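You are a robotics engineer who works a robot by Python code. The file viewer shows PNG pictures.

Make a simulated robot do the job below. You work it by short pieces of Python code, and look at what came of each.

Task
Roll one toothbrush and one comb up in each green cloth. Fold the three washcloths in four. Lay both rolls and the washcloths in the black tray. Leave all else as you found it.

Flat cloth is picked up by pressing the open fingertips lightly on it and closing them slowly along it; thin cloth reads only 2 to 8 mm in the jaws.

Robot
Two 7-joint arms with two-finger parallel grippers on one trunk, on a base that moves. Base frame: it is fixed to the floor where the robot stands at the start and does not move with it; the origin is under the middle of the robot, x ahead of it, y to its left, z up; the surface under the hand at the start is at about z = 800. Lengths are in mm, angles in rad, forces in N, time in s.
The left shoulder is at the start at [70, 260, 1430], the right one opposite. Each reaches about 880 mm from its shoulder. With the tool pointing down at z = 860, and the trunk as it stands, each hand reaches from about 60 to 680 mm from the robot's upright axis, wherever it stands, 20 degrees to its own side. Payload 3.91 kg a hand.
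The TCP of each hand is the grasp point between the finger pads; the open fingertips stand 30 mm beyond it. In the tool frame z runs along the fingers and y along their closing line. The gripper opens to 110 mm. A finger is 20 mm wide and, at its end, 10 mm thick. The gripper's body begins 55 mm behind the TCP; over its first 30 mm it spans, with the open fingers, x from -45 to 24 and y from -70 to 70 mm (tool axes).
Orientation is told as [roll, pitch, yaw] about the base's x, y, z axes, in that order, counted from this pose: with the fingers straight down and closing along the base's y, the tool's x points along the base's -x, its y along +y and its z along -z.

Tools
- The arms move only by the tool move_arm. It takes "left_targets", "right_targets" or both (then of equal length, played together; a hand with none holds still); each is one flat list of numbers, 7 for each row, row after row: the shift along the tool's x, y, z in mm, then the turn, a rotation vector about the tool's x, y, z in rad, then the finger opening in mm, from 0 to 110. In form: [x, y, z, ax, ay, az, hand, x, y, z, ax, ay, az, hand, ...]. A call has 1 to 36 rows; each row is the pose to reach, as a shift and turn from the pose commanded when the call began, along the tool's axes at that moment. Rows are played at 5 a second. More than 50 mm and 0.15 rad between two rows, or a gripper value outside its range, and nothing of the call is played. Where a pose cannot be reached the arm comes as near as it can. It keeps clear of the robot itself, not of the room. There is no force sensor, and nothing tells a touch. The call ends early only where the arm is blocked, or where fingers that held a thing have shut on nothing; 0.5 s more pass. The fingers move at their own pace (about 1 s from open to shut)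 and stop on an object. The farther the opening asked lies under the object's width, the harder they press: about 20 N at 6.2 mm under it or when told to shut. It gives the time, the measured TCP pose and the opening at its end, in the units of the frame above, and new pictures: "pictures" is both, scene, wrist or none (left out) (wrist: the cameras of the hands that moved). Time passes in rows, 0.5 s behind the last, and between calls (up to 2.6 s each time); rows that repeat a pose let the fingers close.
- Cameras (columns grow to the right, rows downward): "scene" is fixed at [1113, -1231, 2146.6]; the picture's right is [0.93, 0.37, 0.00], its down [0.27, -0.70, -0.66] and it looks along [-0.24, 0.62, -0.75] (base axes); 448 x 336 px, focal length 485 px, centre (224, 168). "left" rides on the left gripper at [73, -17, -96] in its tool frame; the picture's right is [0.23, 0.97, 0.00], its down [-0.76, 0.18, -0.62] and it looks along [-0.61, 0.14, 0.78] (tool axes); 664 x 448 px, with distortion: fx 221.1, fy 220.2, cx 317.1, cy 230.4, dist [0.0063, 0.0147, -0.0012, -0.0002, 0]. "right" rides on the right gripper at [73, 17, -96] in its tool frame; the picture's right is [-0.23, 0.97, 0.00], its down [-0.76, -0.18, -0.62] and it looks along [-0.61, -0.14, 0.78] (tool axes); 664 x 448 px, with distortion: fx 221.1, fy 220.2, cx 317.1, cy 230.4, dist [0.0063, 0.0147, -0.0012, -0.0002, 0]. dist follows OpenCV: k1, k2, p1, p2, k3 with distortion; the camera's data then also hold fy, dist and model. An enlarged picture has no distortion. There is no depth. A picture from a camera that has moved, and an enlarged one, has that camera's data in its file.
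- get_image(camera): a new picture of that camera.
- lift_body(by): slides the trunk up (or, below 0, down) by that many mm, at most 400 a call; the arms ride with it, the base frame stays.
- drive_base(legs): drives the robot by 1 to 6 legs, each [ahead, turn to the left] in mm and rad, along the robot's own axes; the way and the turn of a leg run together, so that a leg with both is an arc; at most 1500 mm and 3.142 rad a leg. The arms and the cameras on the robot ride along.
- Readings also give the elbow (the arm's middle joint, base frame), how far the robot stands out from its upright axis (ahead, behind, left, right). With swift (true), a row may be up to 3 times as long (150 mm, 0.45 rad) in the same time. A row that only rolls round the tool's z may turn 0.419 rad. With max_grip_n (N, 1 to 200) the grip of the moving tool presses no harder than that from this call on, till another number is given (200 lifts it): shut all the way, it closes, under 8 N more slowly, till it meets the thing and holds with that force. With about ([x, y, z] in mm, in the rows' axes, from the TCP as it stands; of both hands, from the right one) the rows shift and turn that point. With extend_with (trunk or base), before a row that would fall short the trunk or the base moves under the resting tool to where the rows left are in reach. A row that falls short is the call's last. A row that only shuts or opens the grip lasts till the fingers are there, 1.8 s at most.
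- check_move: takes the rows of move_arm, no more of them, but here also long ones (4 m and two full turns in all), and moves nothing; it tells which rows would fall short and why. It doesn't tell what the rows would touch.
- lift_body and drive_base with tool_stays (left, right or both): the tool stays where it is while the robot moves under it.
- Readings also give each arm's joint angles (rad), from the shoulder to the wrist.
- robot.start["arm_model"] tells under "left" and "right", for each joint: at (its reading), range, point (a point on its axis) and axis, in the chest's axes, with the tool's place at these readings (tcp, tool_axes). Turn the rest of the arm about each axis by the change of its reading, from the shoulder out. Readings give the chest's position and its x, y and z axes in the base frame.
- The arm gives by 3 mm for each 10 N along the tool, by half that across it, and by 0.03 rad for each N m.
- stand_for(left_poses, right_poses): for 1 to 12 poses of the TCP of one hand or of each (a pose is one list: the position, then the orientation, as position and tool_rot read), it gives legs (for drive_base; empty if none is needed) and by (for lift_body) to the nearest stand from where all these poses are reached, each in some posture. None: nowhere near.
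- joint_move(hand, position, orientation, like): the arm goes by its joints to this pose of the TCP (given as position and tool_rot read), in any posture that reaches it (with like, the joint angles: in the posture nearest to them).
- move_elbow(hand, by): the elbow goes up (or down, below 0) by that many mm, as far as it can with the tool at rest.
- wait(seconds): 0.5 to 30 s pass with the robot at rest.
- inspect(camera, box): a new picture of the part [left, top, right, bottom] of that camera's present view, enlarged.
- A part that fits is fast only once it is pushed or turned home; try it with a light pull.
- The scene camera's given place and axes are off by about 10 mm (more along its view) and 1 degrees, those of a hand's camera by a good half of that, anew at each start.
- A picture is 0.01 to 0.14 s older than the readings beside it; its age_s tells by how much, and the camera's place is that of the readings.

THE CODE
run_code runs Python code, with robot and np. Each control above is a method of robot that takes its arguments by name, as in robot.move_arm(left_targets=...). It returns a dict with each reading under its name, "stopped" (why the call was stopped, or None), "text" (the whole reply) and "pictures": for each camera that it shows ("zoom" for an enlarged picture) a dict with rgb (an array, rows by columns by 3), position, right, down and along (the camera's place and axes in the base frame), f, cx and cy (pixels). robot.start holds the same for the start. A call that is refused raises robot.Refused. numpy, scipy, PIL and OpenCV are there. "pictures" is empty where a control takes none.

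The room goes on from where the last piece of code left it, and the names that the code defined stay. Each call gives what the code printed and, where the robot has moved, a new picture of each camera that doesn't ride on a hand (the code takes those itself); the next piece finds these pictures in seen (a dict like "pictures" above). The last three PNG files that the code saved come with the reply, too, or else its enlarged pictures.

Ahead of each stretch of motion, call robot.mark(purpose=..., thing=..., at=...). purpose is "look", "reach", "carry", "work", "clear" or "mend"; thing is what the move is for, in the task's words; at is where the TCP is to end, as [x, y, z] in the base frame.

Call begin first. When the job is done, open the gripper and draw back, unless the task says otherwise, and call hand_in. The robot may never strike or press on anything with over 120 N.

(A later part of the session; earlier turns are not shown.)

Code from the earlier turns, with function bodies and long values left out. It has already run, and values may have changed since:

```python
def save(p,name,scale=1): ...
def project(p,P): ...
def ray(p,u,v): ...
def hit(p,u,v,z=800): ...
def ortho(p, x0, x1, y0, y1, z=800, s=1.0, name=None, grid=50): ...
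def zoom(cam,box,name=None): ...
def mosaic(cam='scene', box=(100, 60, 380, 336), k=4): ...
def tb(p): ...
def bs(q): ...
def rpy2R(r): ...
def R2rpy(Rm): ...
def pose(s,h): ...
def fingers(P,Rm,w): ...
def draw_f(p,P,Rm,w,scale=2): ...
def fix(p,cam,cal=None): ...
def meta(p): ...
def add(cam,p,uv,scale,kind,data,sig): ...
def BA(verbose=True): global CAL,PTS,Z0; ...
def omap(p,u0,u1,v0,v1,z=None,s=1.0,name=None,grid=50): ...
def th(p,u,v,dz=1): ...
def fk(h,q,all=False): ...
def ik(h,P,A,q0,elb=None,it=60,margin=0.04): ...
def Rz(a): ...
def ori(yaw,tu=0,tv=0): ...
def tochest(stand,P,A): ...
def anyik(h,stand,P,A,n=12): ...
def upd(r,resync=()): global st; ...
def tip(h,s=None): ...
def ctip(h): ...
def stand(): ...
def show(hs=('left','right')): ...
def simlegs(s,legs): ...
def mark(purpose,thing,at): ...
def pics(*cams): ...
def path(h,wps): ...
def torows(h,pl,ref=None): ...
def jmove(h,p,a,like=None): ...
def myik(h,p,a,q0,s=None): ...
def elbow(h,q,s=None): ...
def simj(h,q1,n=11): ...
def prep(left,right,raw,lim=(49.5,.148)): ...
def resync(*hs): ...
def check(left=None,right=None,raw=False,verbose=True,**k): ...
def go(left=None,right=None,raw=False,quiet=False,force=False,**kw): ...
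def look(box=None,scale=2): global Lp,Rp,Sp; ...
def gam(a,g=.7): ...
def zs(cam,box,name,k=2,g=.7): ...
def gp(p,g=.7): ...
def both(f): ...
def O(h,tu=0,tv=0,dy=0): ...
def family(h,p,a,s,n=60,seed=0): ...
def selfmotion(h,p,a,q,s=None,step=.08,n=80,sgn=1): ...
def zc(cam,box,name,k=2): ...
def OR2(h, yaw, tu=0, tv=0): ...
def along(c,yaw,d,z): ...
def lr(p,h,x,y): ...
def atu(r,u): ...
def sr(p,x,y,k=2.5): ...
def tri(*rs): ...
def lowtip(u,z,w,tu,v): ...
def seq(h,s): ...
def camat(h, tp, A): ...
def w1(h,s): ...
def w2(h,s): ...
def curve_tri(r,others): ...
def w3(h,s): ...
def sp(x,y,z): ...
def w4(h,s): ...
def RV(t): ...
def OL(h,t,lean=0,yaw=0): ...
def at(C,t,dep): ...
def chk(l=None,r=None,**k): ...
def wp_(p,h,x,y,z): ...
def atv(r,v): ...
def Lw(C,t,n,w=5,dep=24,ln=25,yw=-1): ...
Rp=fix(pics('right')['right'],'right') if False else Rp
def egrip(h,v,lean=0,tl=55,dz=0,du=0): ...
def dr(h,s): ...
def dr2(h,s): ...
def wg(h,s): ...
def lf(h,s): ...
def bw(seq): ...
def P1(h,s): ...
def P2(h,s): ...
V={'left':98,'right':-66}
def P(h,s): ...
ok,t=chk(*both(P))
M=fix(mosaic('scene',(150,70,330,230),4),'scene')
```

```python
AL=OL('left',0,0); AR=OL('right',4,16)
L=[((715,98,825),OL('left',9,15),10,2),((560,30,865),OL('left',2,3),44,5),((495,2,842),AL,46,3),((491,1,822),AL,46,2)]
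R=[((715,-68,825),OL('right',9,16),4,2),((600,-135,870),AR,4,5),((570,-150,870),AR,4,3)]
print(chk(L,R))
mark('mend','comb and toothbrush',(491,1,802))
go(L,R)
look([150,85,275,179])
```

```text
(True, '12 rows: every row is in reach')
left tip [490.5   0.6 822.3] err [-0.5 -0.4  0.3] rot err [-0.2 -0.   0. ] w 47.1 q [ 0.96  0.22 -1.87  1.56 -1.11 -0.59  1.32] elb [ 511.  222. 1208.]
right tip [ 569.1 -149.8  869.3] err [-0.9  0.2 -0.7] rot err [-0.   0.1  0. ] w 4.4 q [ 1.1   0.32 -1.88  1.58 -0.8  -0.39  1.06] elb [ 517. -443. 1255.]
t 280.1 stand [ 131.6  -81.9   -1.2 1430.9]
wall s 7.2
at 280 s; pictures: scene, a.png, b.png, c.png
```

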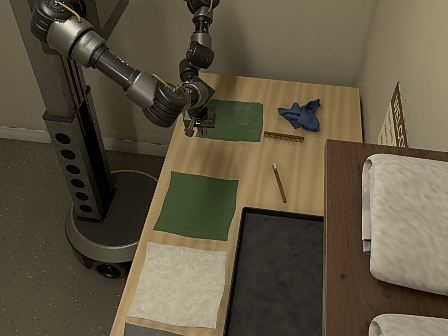

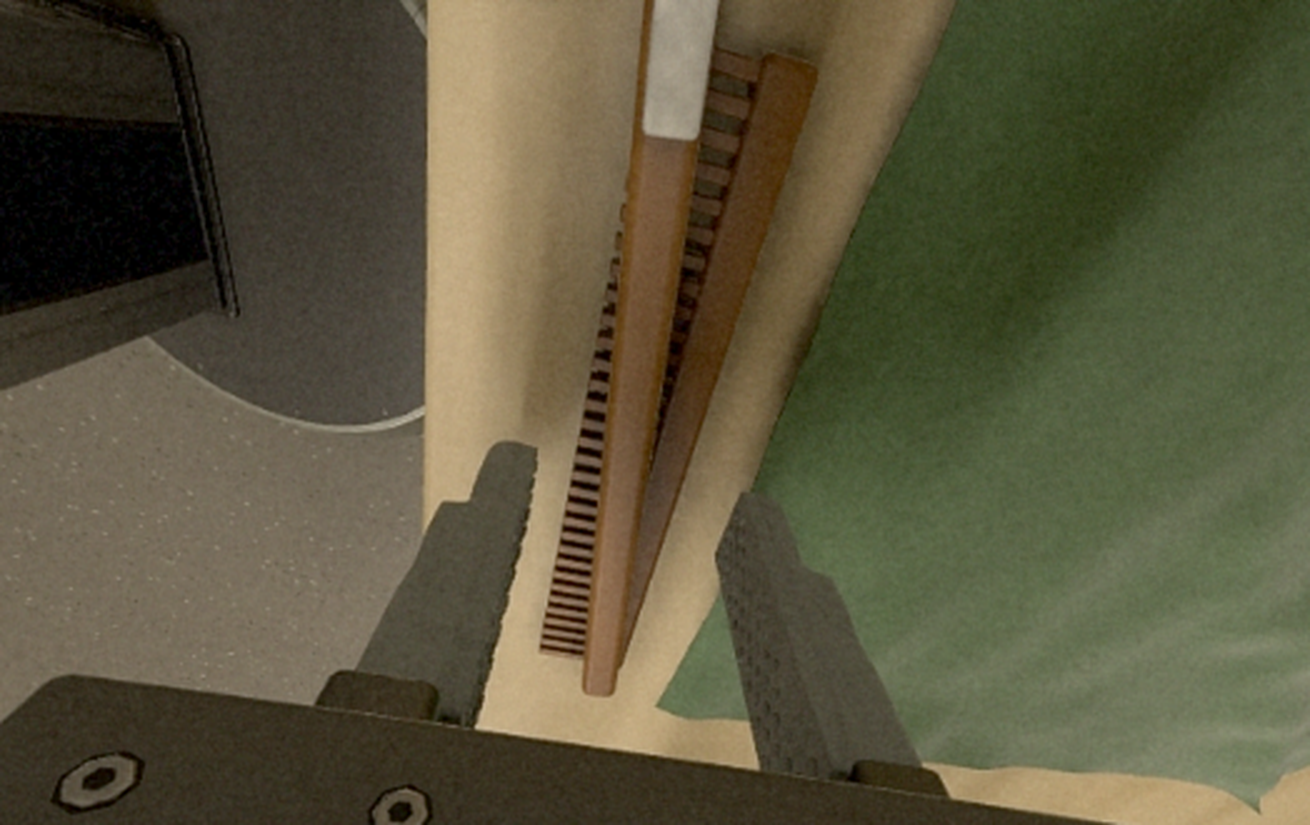

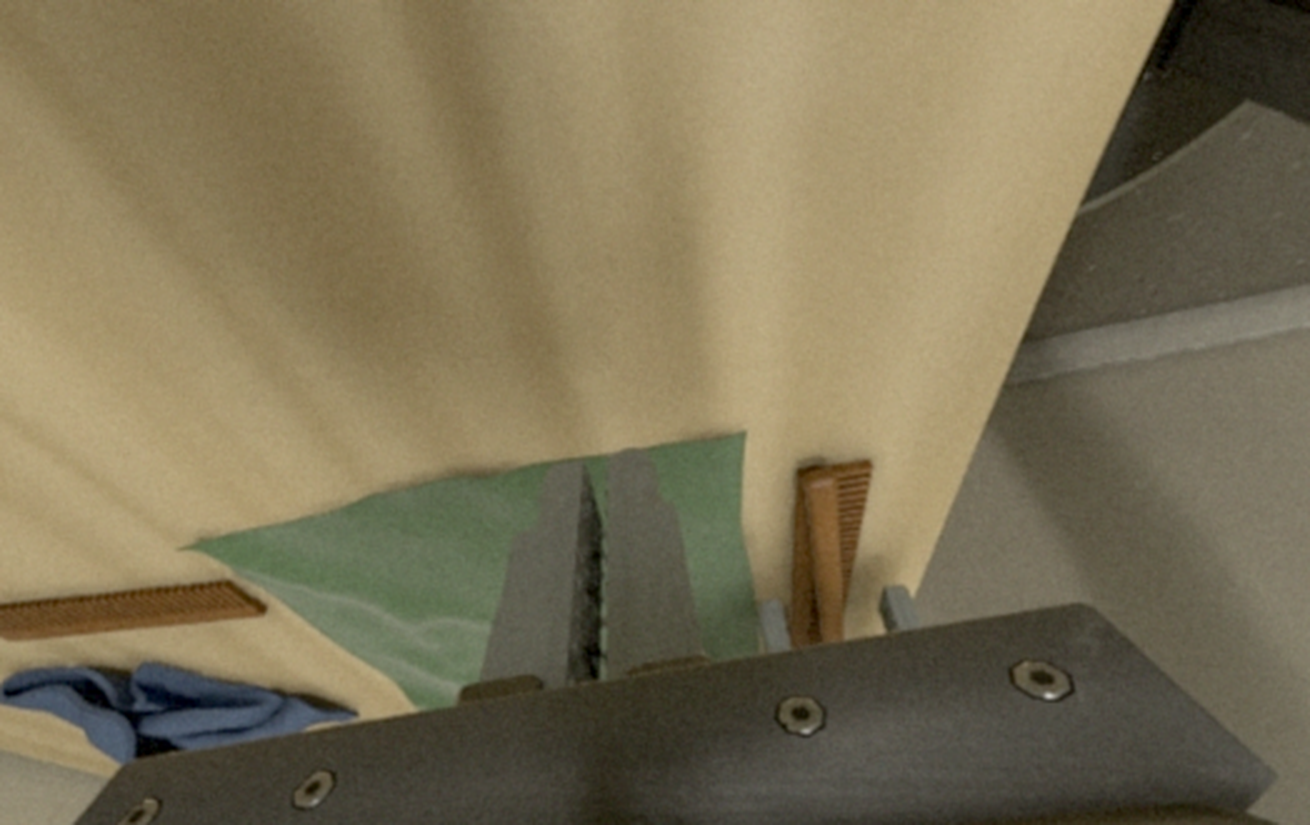

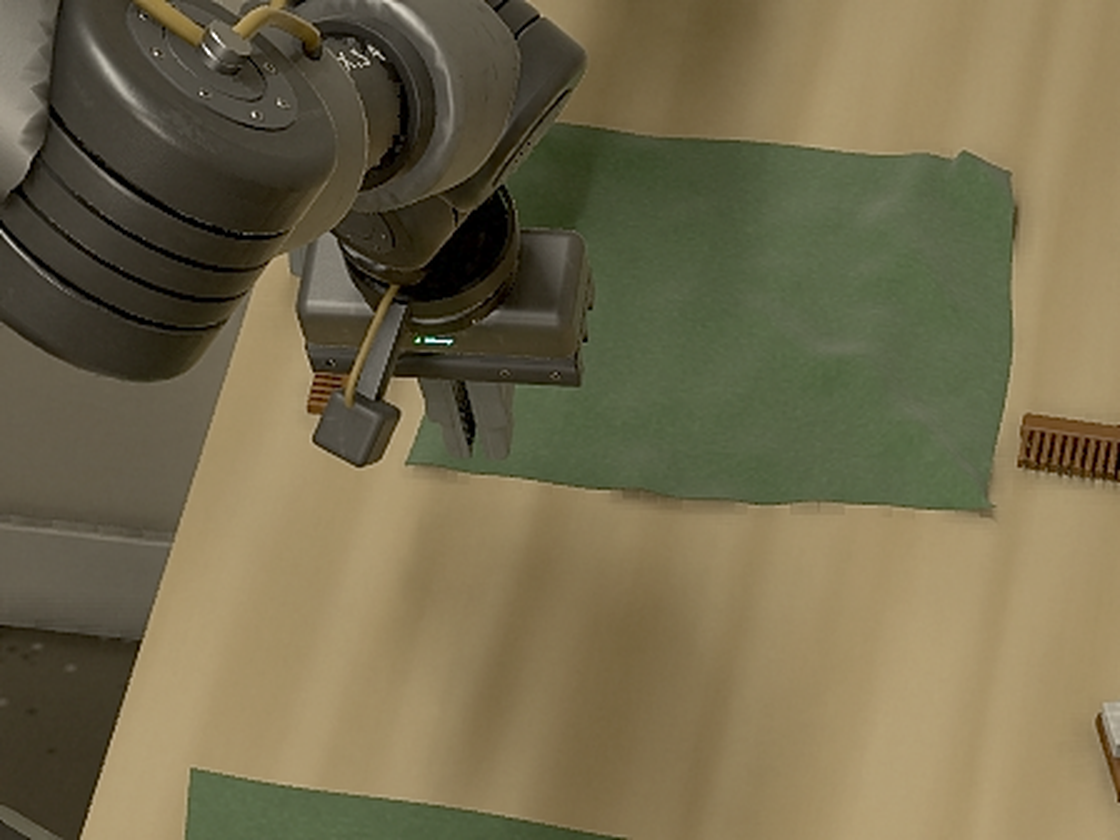

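```python
print(wp_(Lp,'left',817,66,807.5),wp_(Lp,'left',541,650,805),wp_(Lp,'left',583,400,805),wp_(Lp,'left',700,440,807.5))
mark('mend','comb and toothbrush',(491,1,801))
go([((491,2,808),AL,39,2),((491,2,800.8),AL,38,2),((491,2,800.8),AL,31,2),((491,2,800.8),AL,25,2),((491,2,800.8),AL,25,1)],max_grip_n=9)
look()
```

```text
[501.7  85.  807.5] [475.8 -71.3 805. ] [473.5  18.2 805. ] [503.9  15.9 807.5]
left tip [490.9   1.2 800.3] err [-0.1 -0.8 -0.5] rot err [-0.2  0.1  0. ] w 29.4 q [ 0.93  0.21 -1.89  1.49 -1.05 -0.58  1.25] elb [ 503.  219. 1198.]
t 282.6 stand [ 131.6  -81.8   -1.2 1430.9]
wall s 7.0
at 283 s; pictures: scene, a.png, b.png
```

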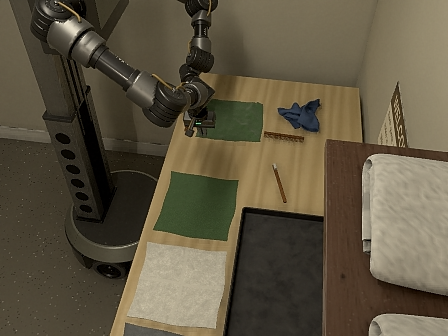

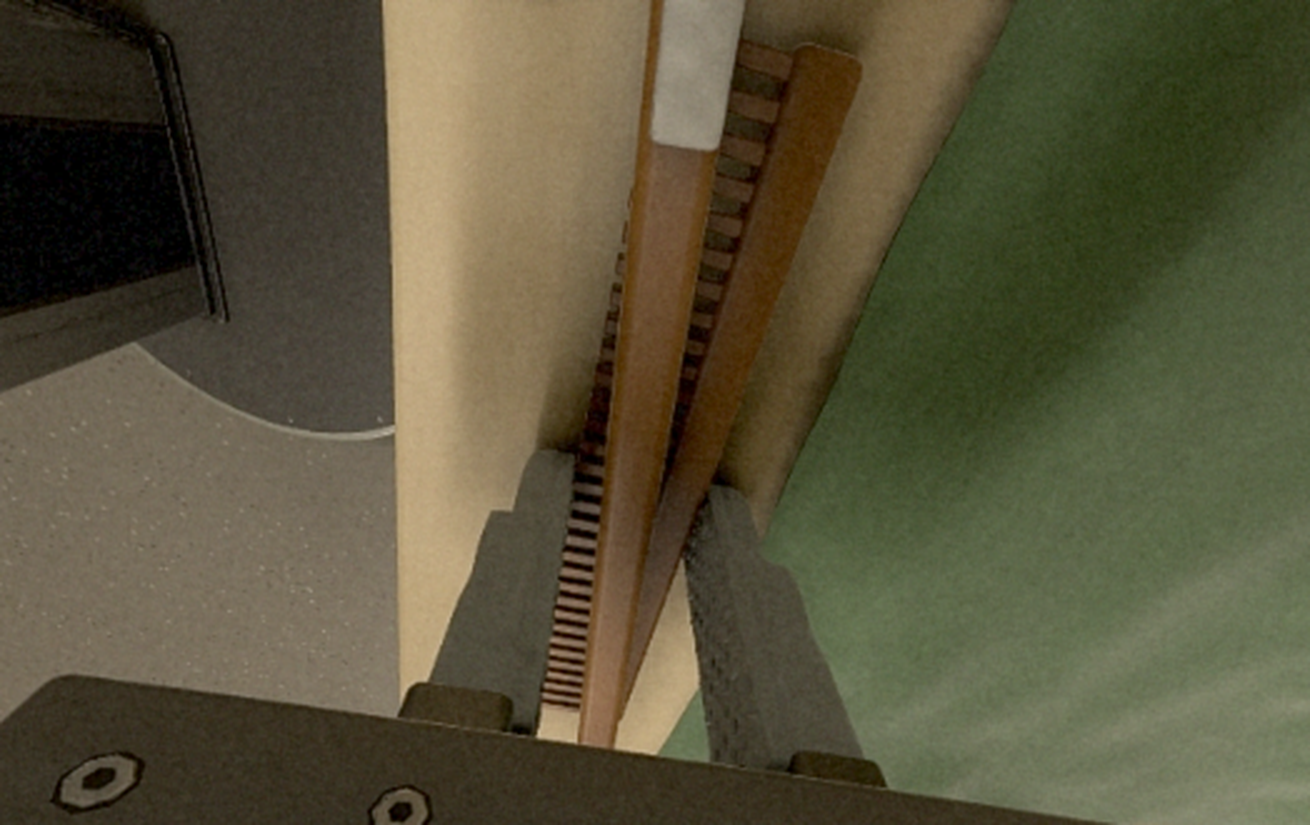

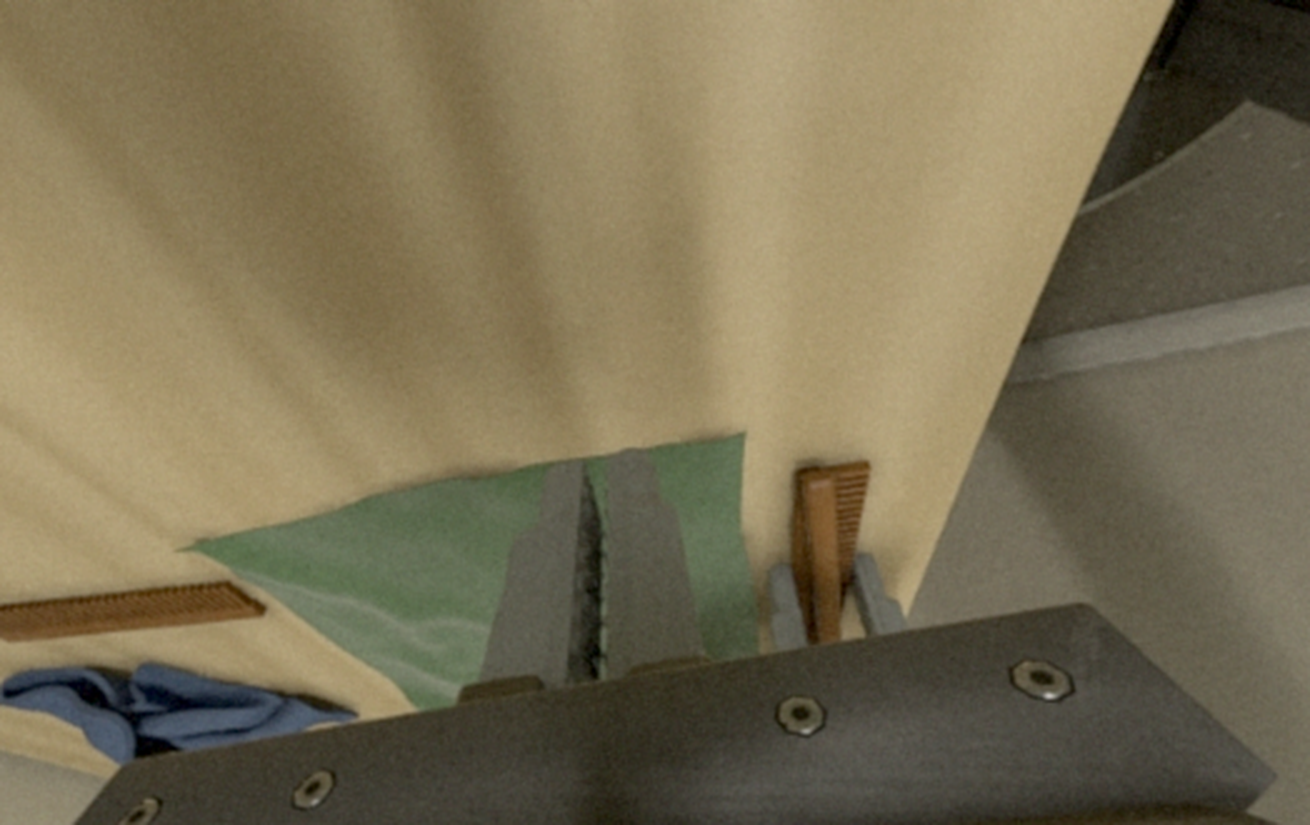

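```python
mark('carry','comb and toothbrush',(607,13,803))
L=[((491,2,806),AL,25,2),((500,3,817),AL,25,2),((525,5,820),AL,25,2),((575,10,820),AL,25,3),((600,13,815),AL,25,2),((607,13,807),AL,25,2),((607,13,803.4),AL,25,2)]
print(chk(L))
go(L)
look([150,85,275,179])
```

```text
(True, '15 rows: every row is in reach')
left tip [606.5  12.5 802.6] err [-0.5 -0.5 -0.8] rot err [-0.1  0.1  0. ] w 29.4 q [ 1.03  0.14 -1.87  1.11 -1.   -0.32  0.98] elb [ 527.  194. 1226.]
t 286.0 stand [ 131.7  -81.9   -1.2 1429.7]
wall s 10.6
at 286 s; pictures: scene, a.png, b.png, c.png
```

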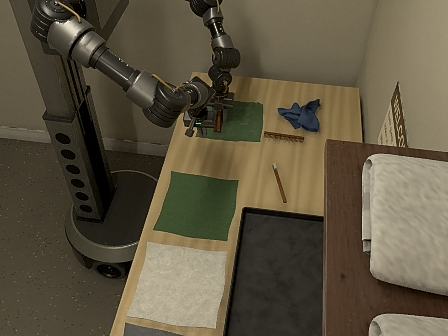

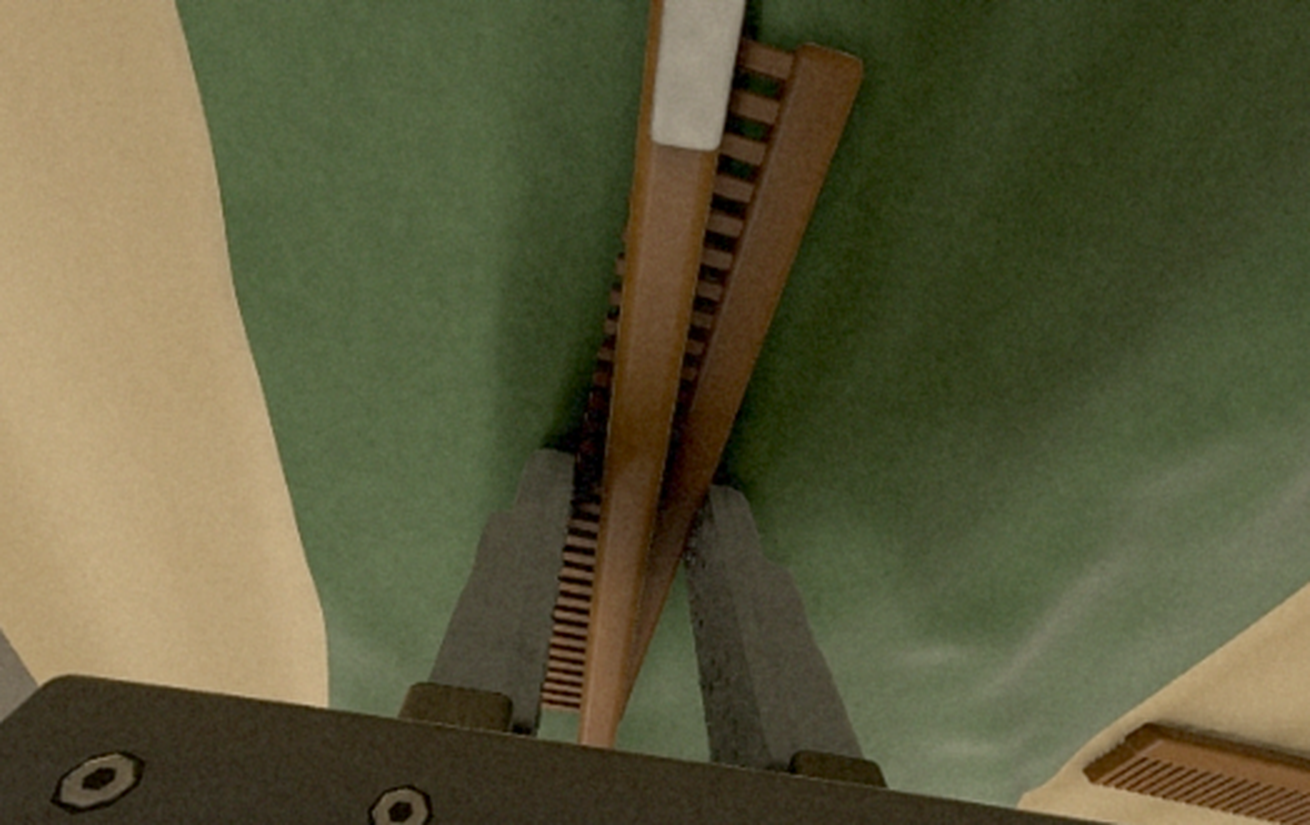

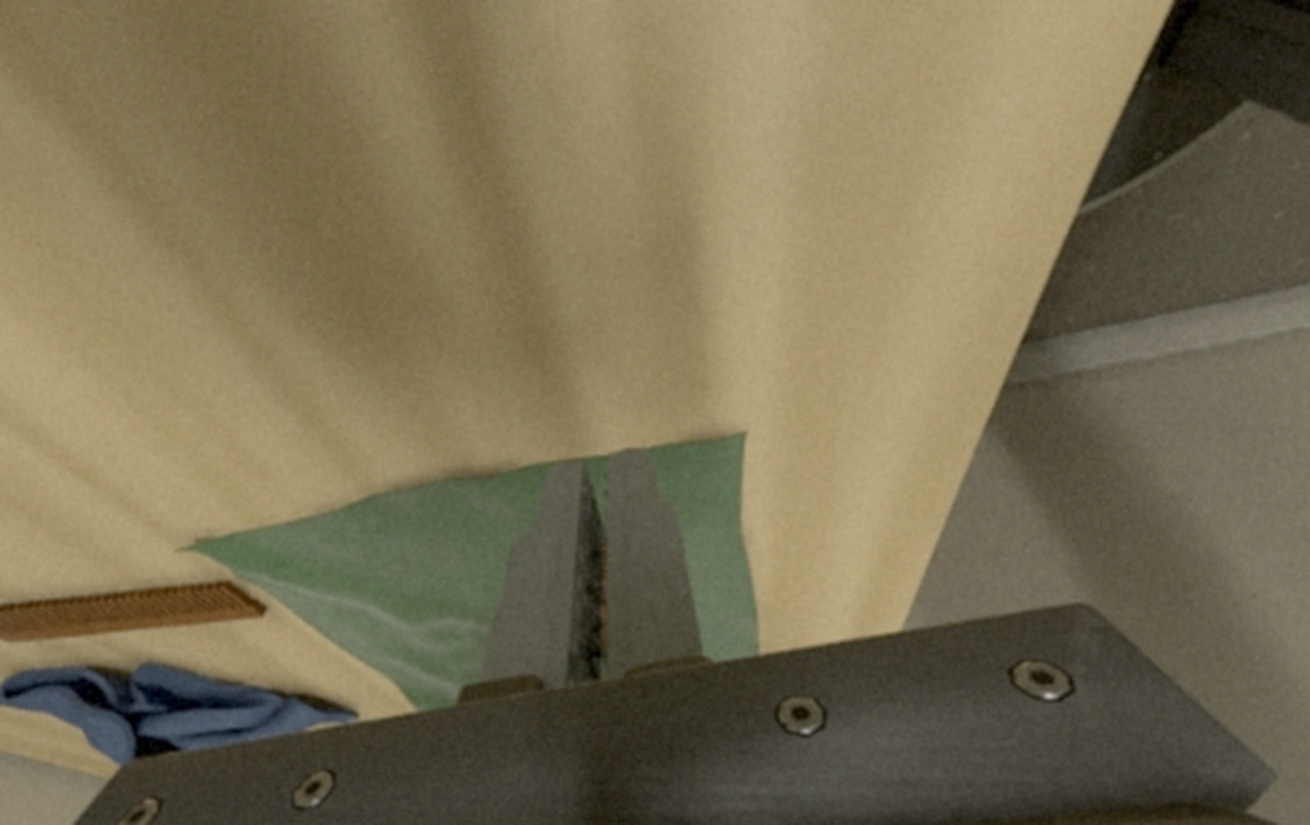

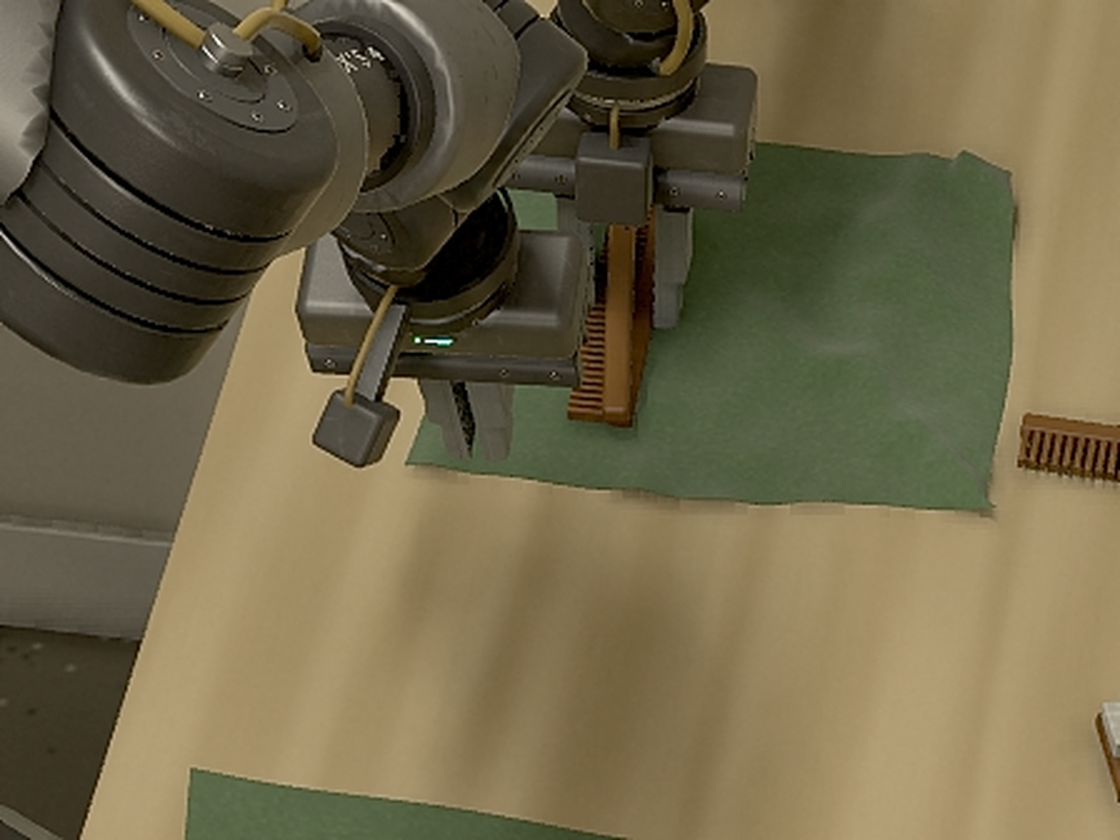

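```python
mark('clear','comb and toothbrush',(607,13,840))
go([((607,13,804),AL,38,2),((607,13,812),AL,40,1),((603,16,838),AL,40,2)],quiet=True)
A16={h:OL(h,0,16) for h in ('left','right')}
L=[((570,75,845),OL('left',0,10),10,3),((555,106,818),A16['left'],4,3),((555,106,802),A16['left'],4,2)]
R=[((566,-110,850),A16['right'],4,3),((562,-72,818),A16['right'],4,3),((562,-72,802),A16['right'],4,2)]
L2=[((549,106,802),A16['left'],4,1),((458,106,802),A16['left'],4,7),((452,106,802),A16['left'],4,1)]
R2=[((556,-72,802),A16['right'],4,1),((458,-72,802),A16['right'],4,7),((452,-72,802),A16['right'],4,1)]
print(chk(L+L2,R+R2))
mark('work','green cloth',(452,17,802))
go(L+L2,R+R2)
look([150,85,275,179])
```

```text
(True, '17 rows: every row is in reach')
left tip [453.4 105.2 803.4] err [ 1.4 -0.8  1.4] rot err [-0.3 -0.2 -0.1] w 3.6 q [ 0.82  0.7  -1.86  1.76 -0.58 -0.5   0.75] elb [ 430.  393. 1213.]
right tip [452.1 -71.1 804. ] err [0.1 0.9 2. ] rot err [ 0.1 -0.3  0.1] w 3.1 q [ 0.89  0.14 -1.94  1.52 -0.73 -0.56  1.13] elb [ 482. -374. 1184.]
t 291.4 stand [ 131.1  -81.9   -1.2 1431.1]
wall s 16.7
at 291 s; pictures: scene, a.png, b.png, c.png
```

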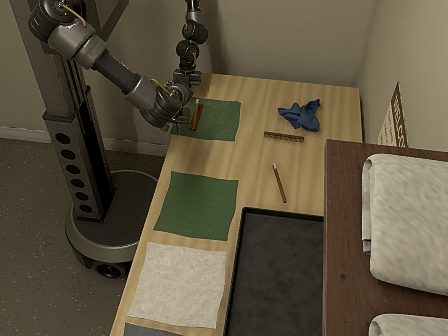

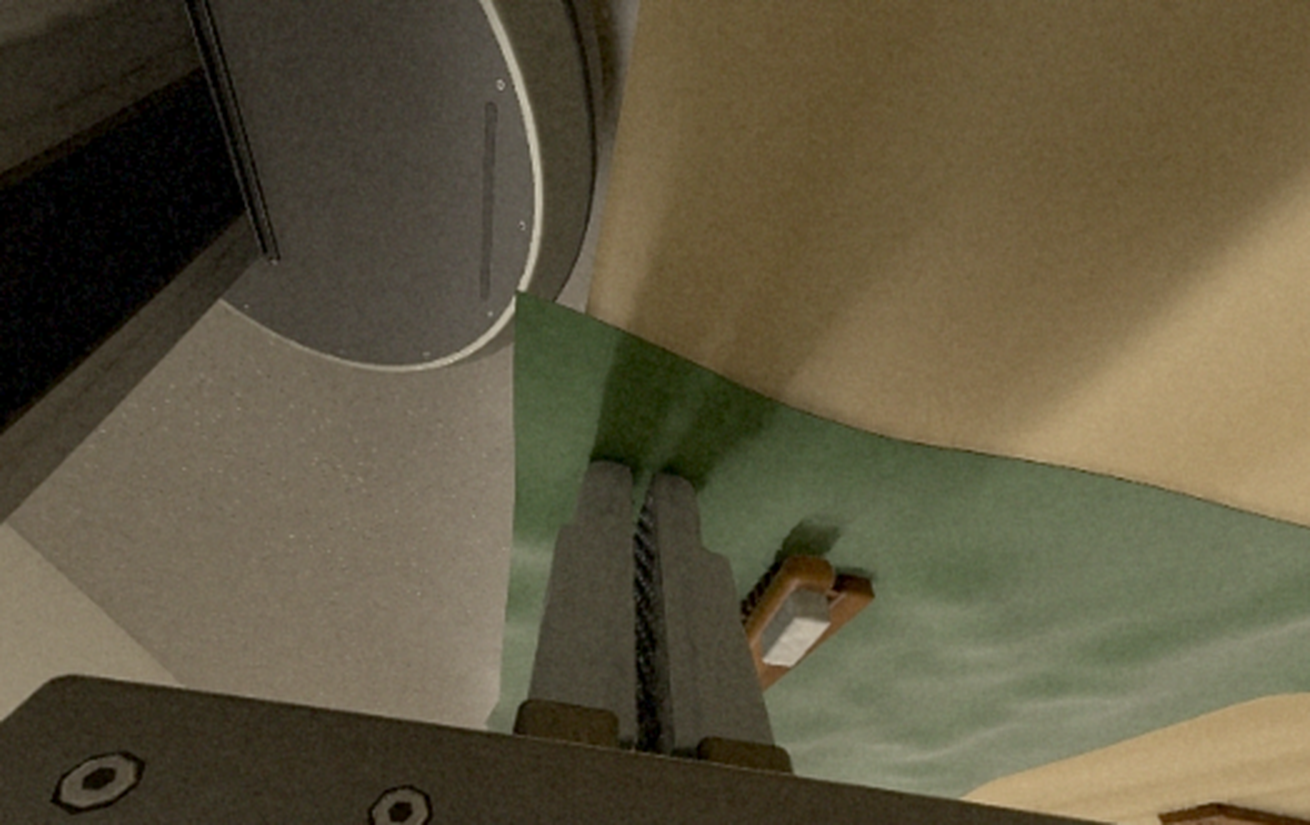

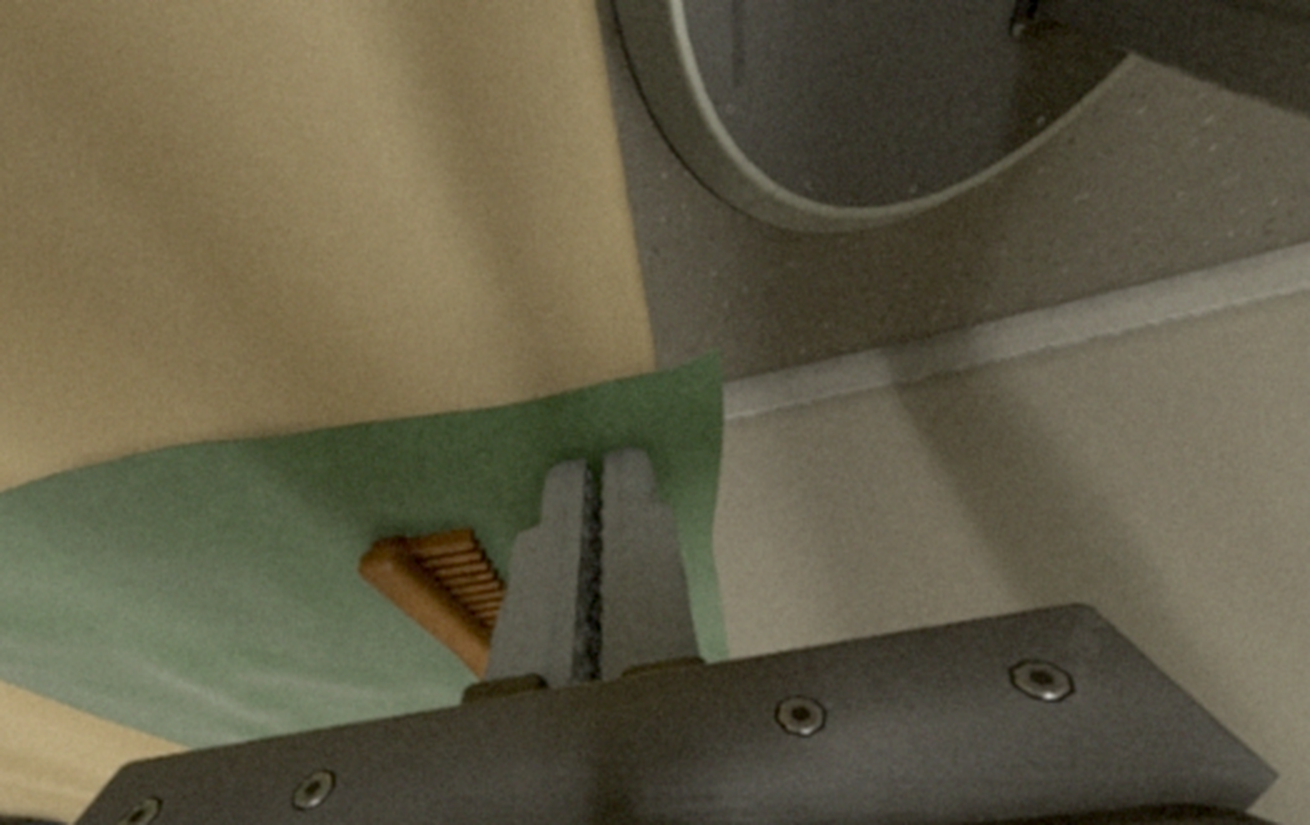

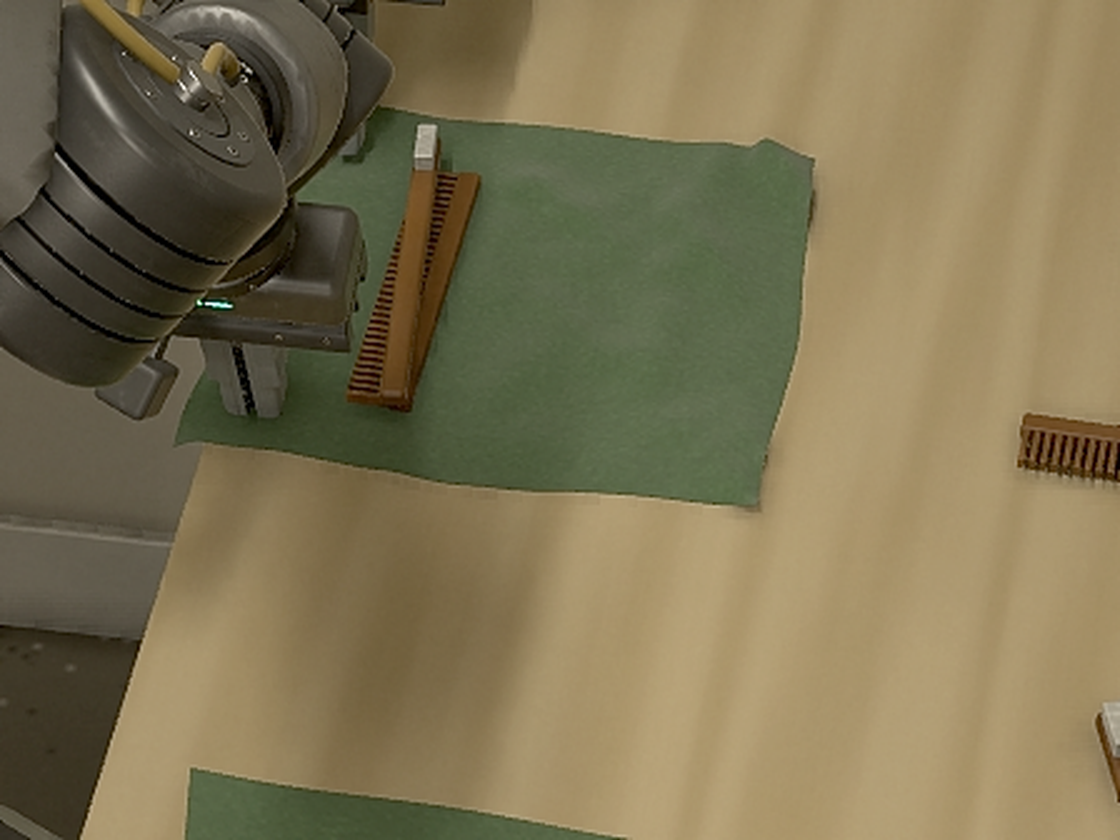

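```python
print('corners',wp_(Lp,'left',516,291,799),wp_(Rp,'right',720,352,799),'far',sp(815,159,802),sp(760,507,801),sp(800,330,801))
print('edge',wp_(Lp,'left',514,480,799),wp_(Rp,'right',716,500,799))
print('comb',sp(348,396,807),sp(413,402,809.5),sp(481,175,809.5),'brush',sp(394,398,817.5),sp(427,127,825))
VG={'left':124,'right':-84}
def PRE(h,s,ln=16):
    v=VG[h]
    return [((450,v-s*10,815),OL(h,2,16),8,1),((425,v,826),OL(h,28,ln),30,3),((400,v,812),OL(h,55,ln),46,4)]
def FLAP(h,s,ln=16,te=-40):
    v=VG[h]
    return [((u,v,z),OL(h,t,ln),0,n) for u,z,t,n in [(431,805,55,1),(436,818,49,1),(449,837,34,2),(469,848,14,3),(490,845,-8,3),(505,834,-28,3),(511,824,te,2)]]
for ln in (12,16,20):
    print(ln,chk(*both(lambda h,s:PRE(h,s,ln)+egrip(h,VG[h],ln)+FLAP(h,s,ln))))
```

```text
corners [421.3 149.4 799. ] [419.5 -98.6 799. ] far [680.8 131.  802. ] [ 684.6 -104.2  801. ] [688.1  12.2 801. ]
edge [423.8 102.5 799. ] [423.7 -52.9 799. ]
comb [493.5 -68.4 807. ] [523.6 -70.4 809.5] [527.3  86.7 809.5] brush [516.5 -77.3 817.5] [499.7  98.9 825. ]
12 (False, "34 rows: right hand would fall short: row 11, 12, 13, 14, 15, 16, 17, 18, 19, 20 (row 11: the arm would meet the robot's body; short by 10.0 mm and 0.0 rad; another posture of the arm reaches the last pose; with extend_with the robot looks for a place from which the rows are in reach)")
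16 (True, '34 rows: every row is in reach')
20 (True, '34 rows: every row is in reach')
at 291 s; pictures: scene
```

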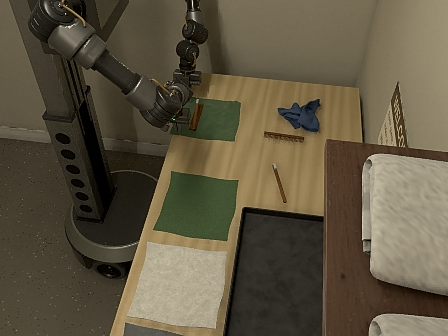

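```python
VG={'left':129,'right':-88}
V0={'left':106,'right':-72}
def PRE(h,s,ln=16):
    v=VG[h]
    return [((446.5,V0[h],802),OL(h,0,16),4,2),((446,V0[h],813),OL(h,2,16),4,1),((425,v,826),OL(h,28,ln),30,4),((400,v,812),OL(h,55,ln),46,4)]
print(chk(*both(lambda h,s:PRE(h,s)+egrip(h,VG[h],16,du=-2)+FLAP(h,s))))
mark('reach','green cloth',(420,20,800))
go(*both(PRE),max_grip_n=15)
look([150,85,275,179])
```

```text
(True, '36 rows: every row is in reach')
left tip [399.2 129.3 812.1] err [-0.8  0.3  0.1] rot err [-0.  -0.  -0.3] w 46.3 q [ 0.1   0.67 -1.93  1.61  1.26 -0.35 -0.72] elb [ 234.  387. 1115.]
right tip [398.9 -87.7 812. ] err [-1.1  0.3  0. ] rot err [-0.2  0.   0. ] w 46.0 q [-0.01  0.21 -1.7   1.43  1.18 -0.44 -1.02] elb [ 186. -390. 1053.]
t 295.9 stand [ 130.8  -81.5   -1.2 1429.7]
wall s 12.8
at 296 s; pictures: scene, a.png, b.png, c.png
```

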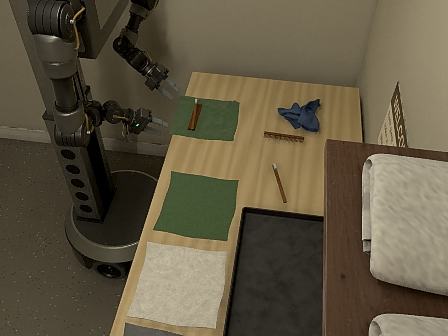

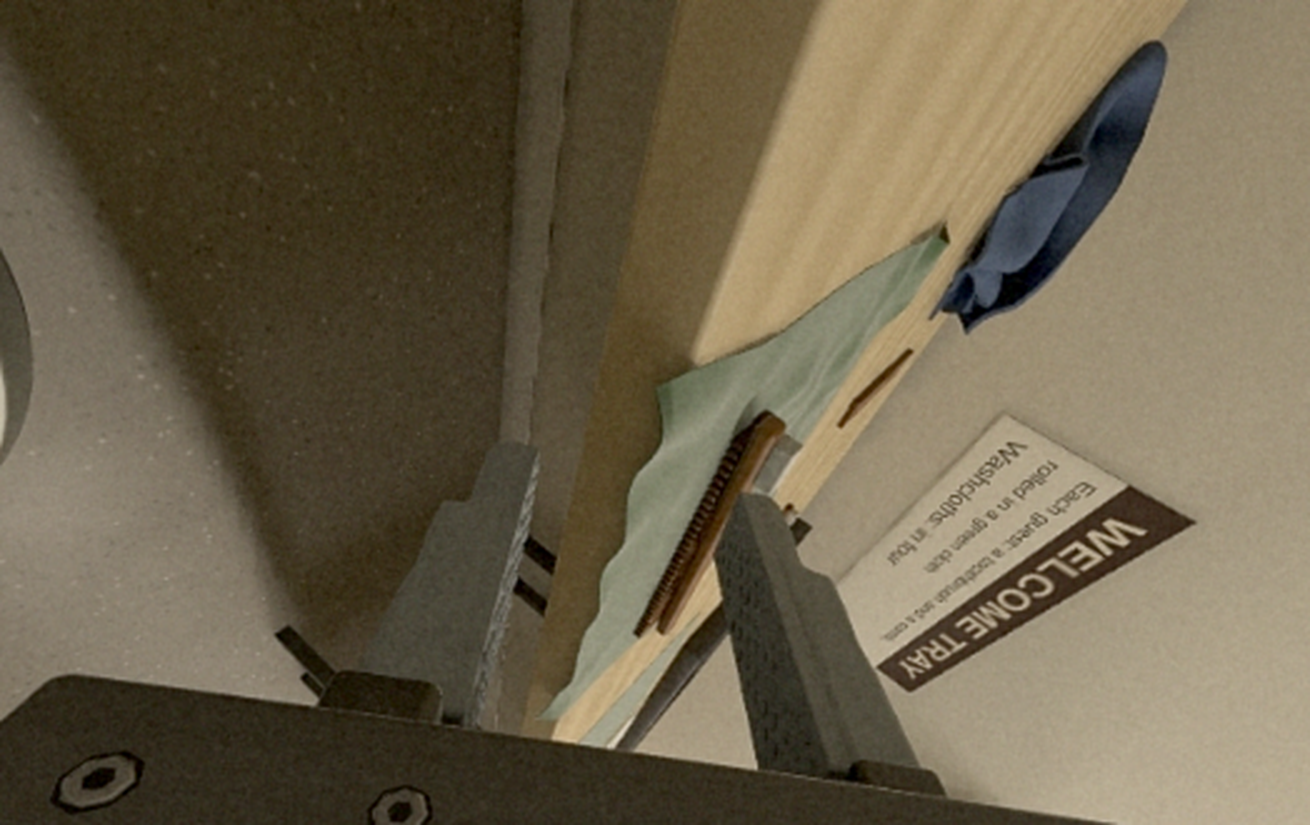

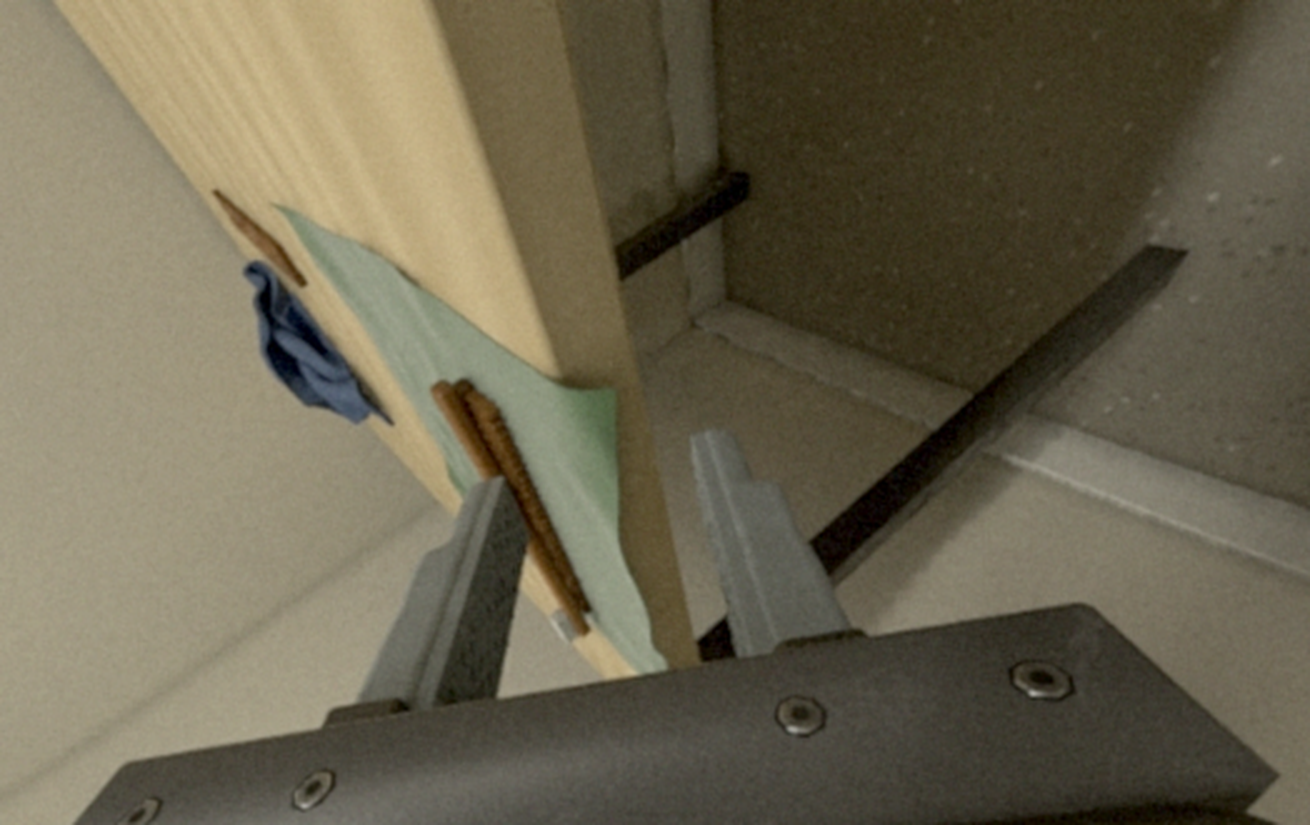

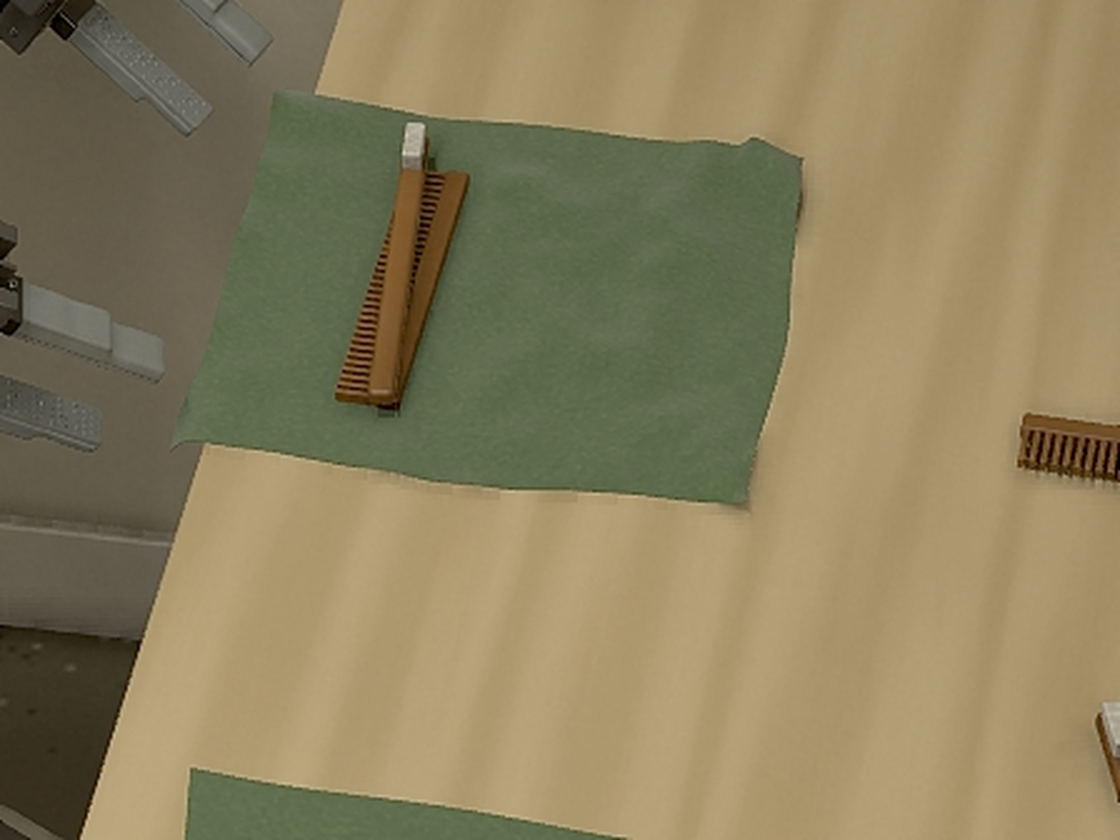

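```python
print(tri(lr(Rp,'right',615,390),sr(Sp,171,450),lr(Lp,'left',540,717)))
print(tri(lr(Lp,'left',658,386),sr(Sp,274,91)))
print('comb',sp(335,395,807),sp(401,402,809.5),sp(469,174,809.5))
print(tri(lr(Rp,'right',437,386),sr(Sp,381,398),lr(Lp,'left',662,630)))
```

```text
(array([419.1, -95.9, 790. ]), [0.5, 2.0, 2.1])
(array([416.3, 148.3, 797.9]), [2.3, 2.3])
comb [487.6 -68.6 807. ] [518.2 -71.2 809.5] [521.6  86.5 809.5]
(array([509.9, -72.7, 812.2]), [1.4, 0.3, 1.4])
at 296 s; pictures: none, as the robot has not moved
```

```python
VG={'left':131,'right':-87}
mark('reach','green cloth',(428,20,798))
go(*both(lambda h,s:egrip(h,VG[h],16,du=-1.5)),max_grip_n=15)
look([150,85,275,179])
```

```text
left tip [429.3 130.7 800.7] err [ 1.3 -0.3  2.7] rot err [-0.3 -0.7 -0.1] w 3.6 q [ 0.1   0.66 -1.82  1.55  1.14 -0.32 -0.65] elb [ 237.  385. 1115.]
right tip [426.9 -87.4 798.2] err [-1.1 -0.4  0.2] rot err [-0.2 -0.3 -0.1] w 9.1 q [ 0.02  0.19 -1.66  1.35  1.09 -0.43 -0.95] elb [ 200. -384. 1053.]
t 297.9 stand [ 130.8  -82.2   -1.2 1430.8]
wall s 9.6
at 298 s; pictures: scene, a.png, b.png, c.png
```

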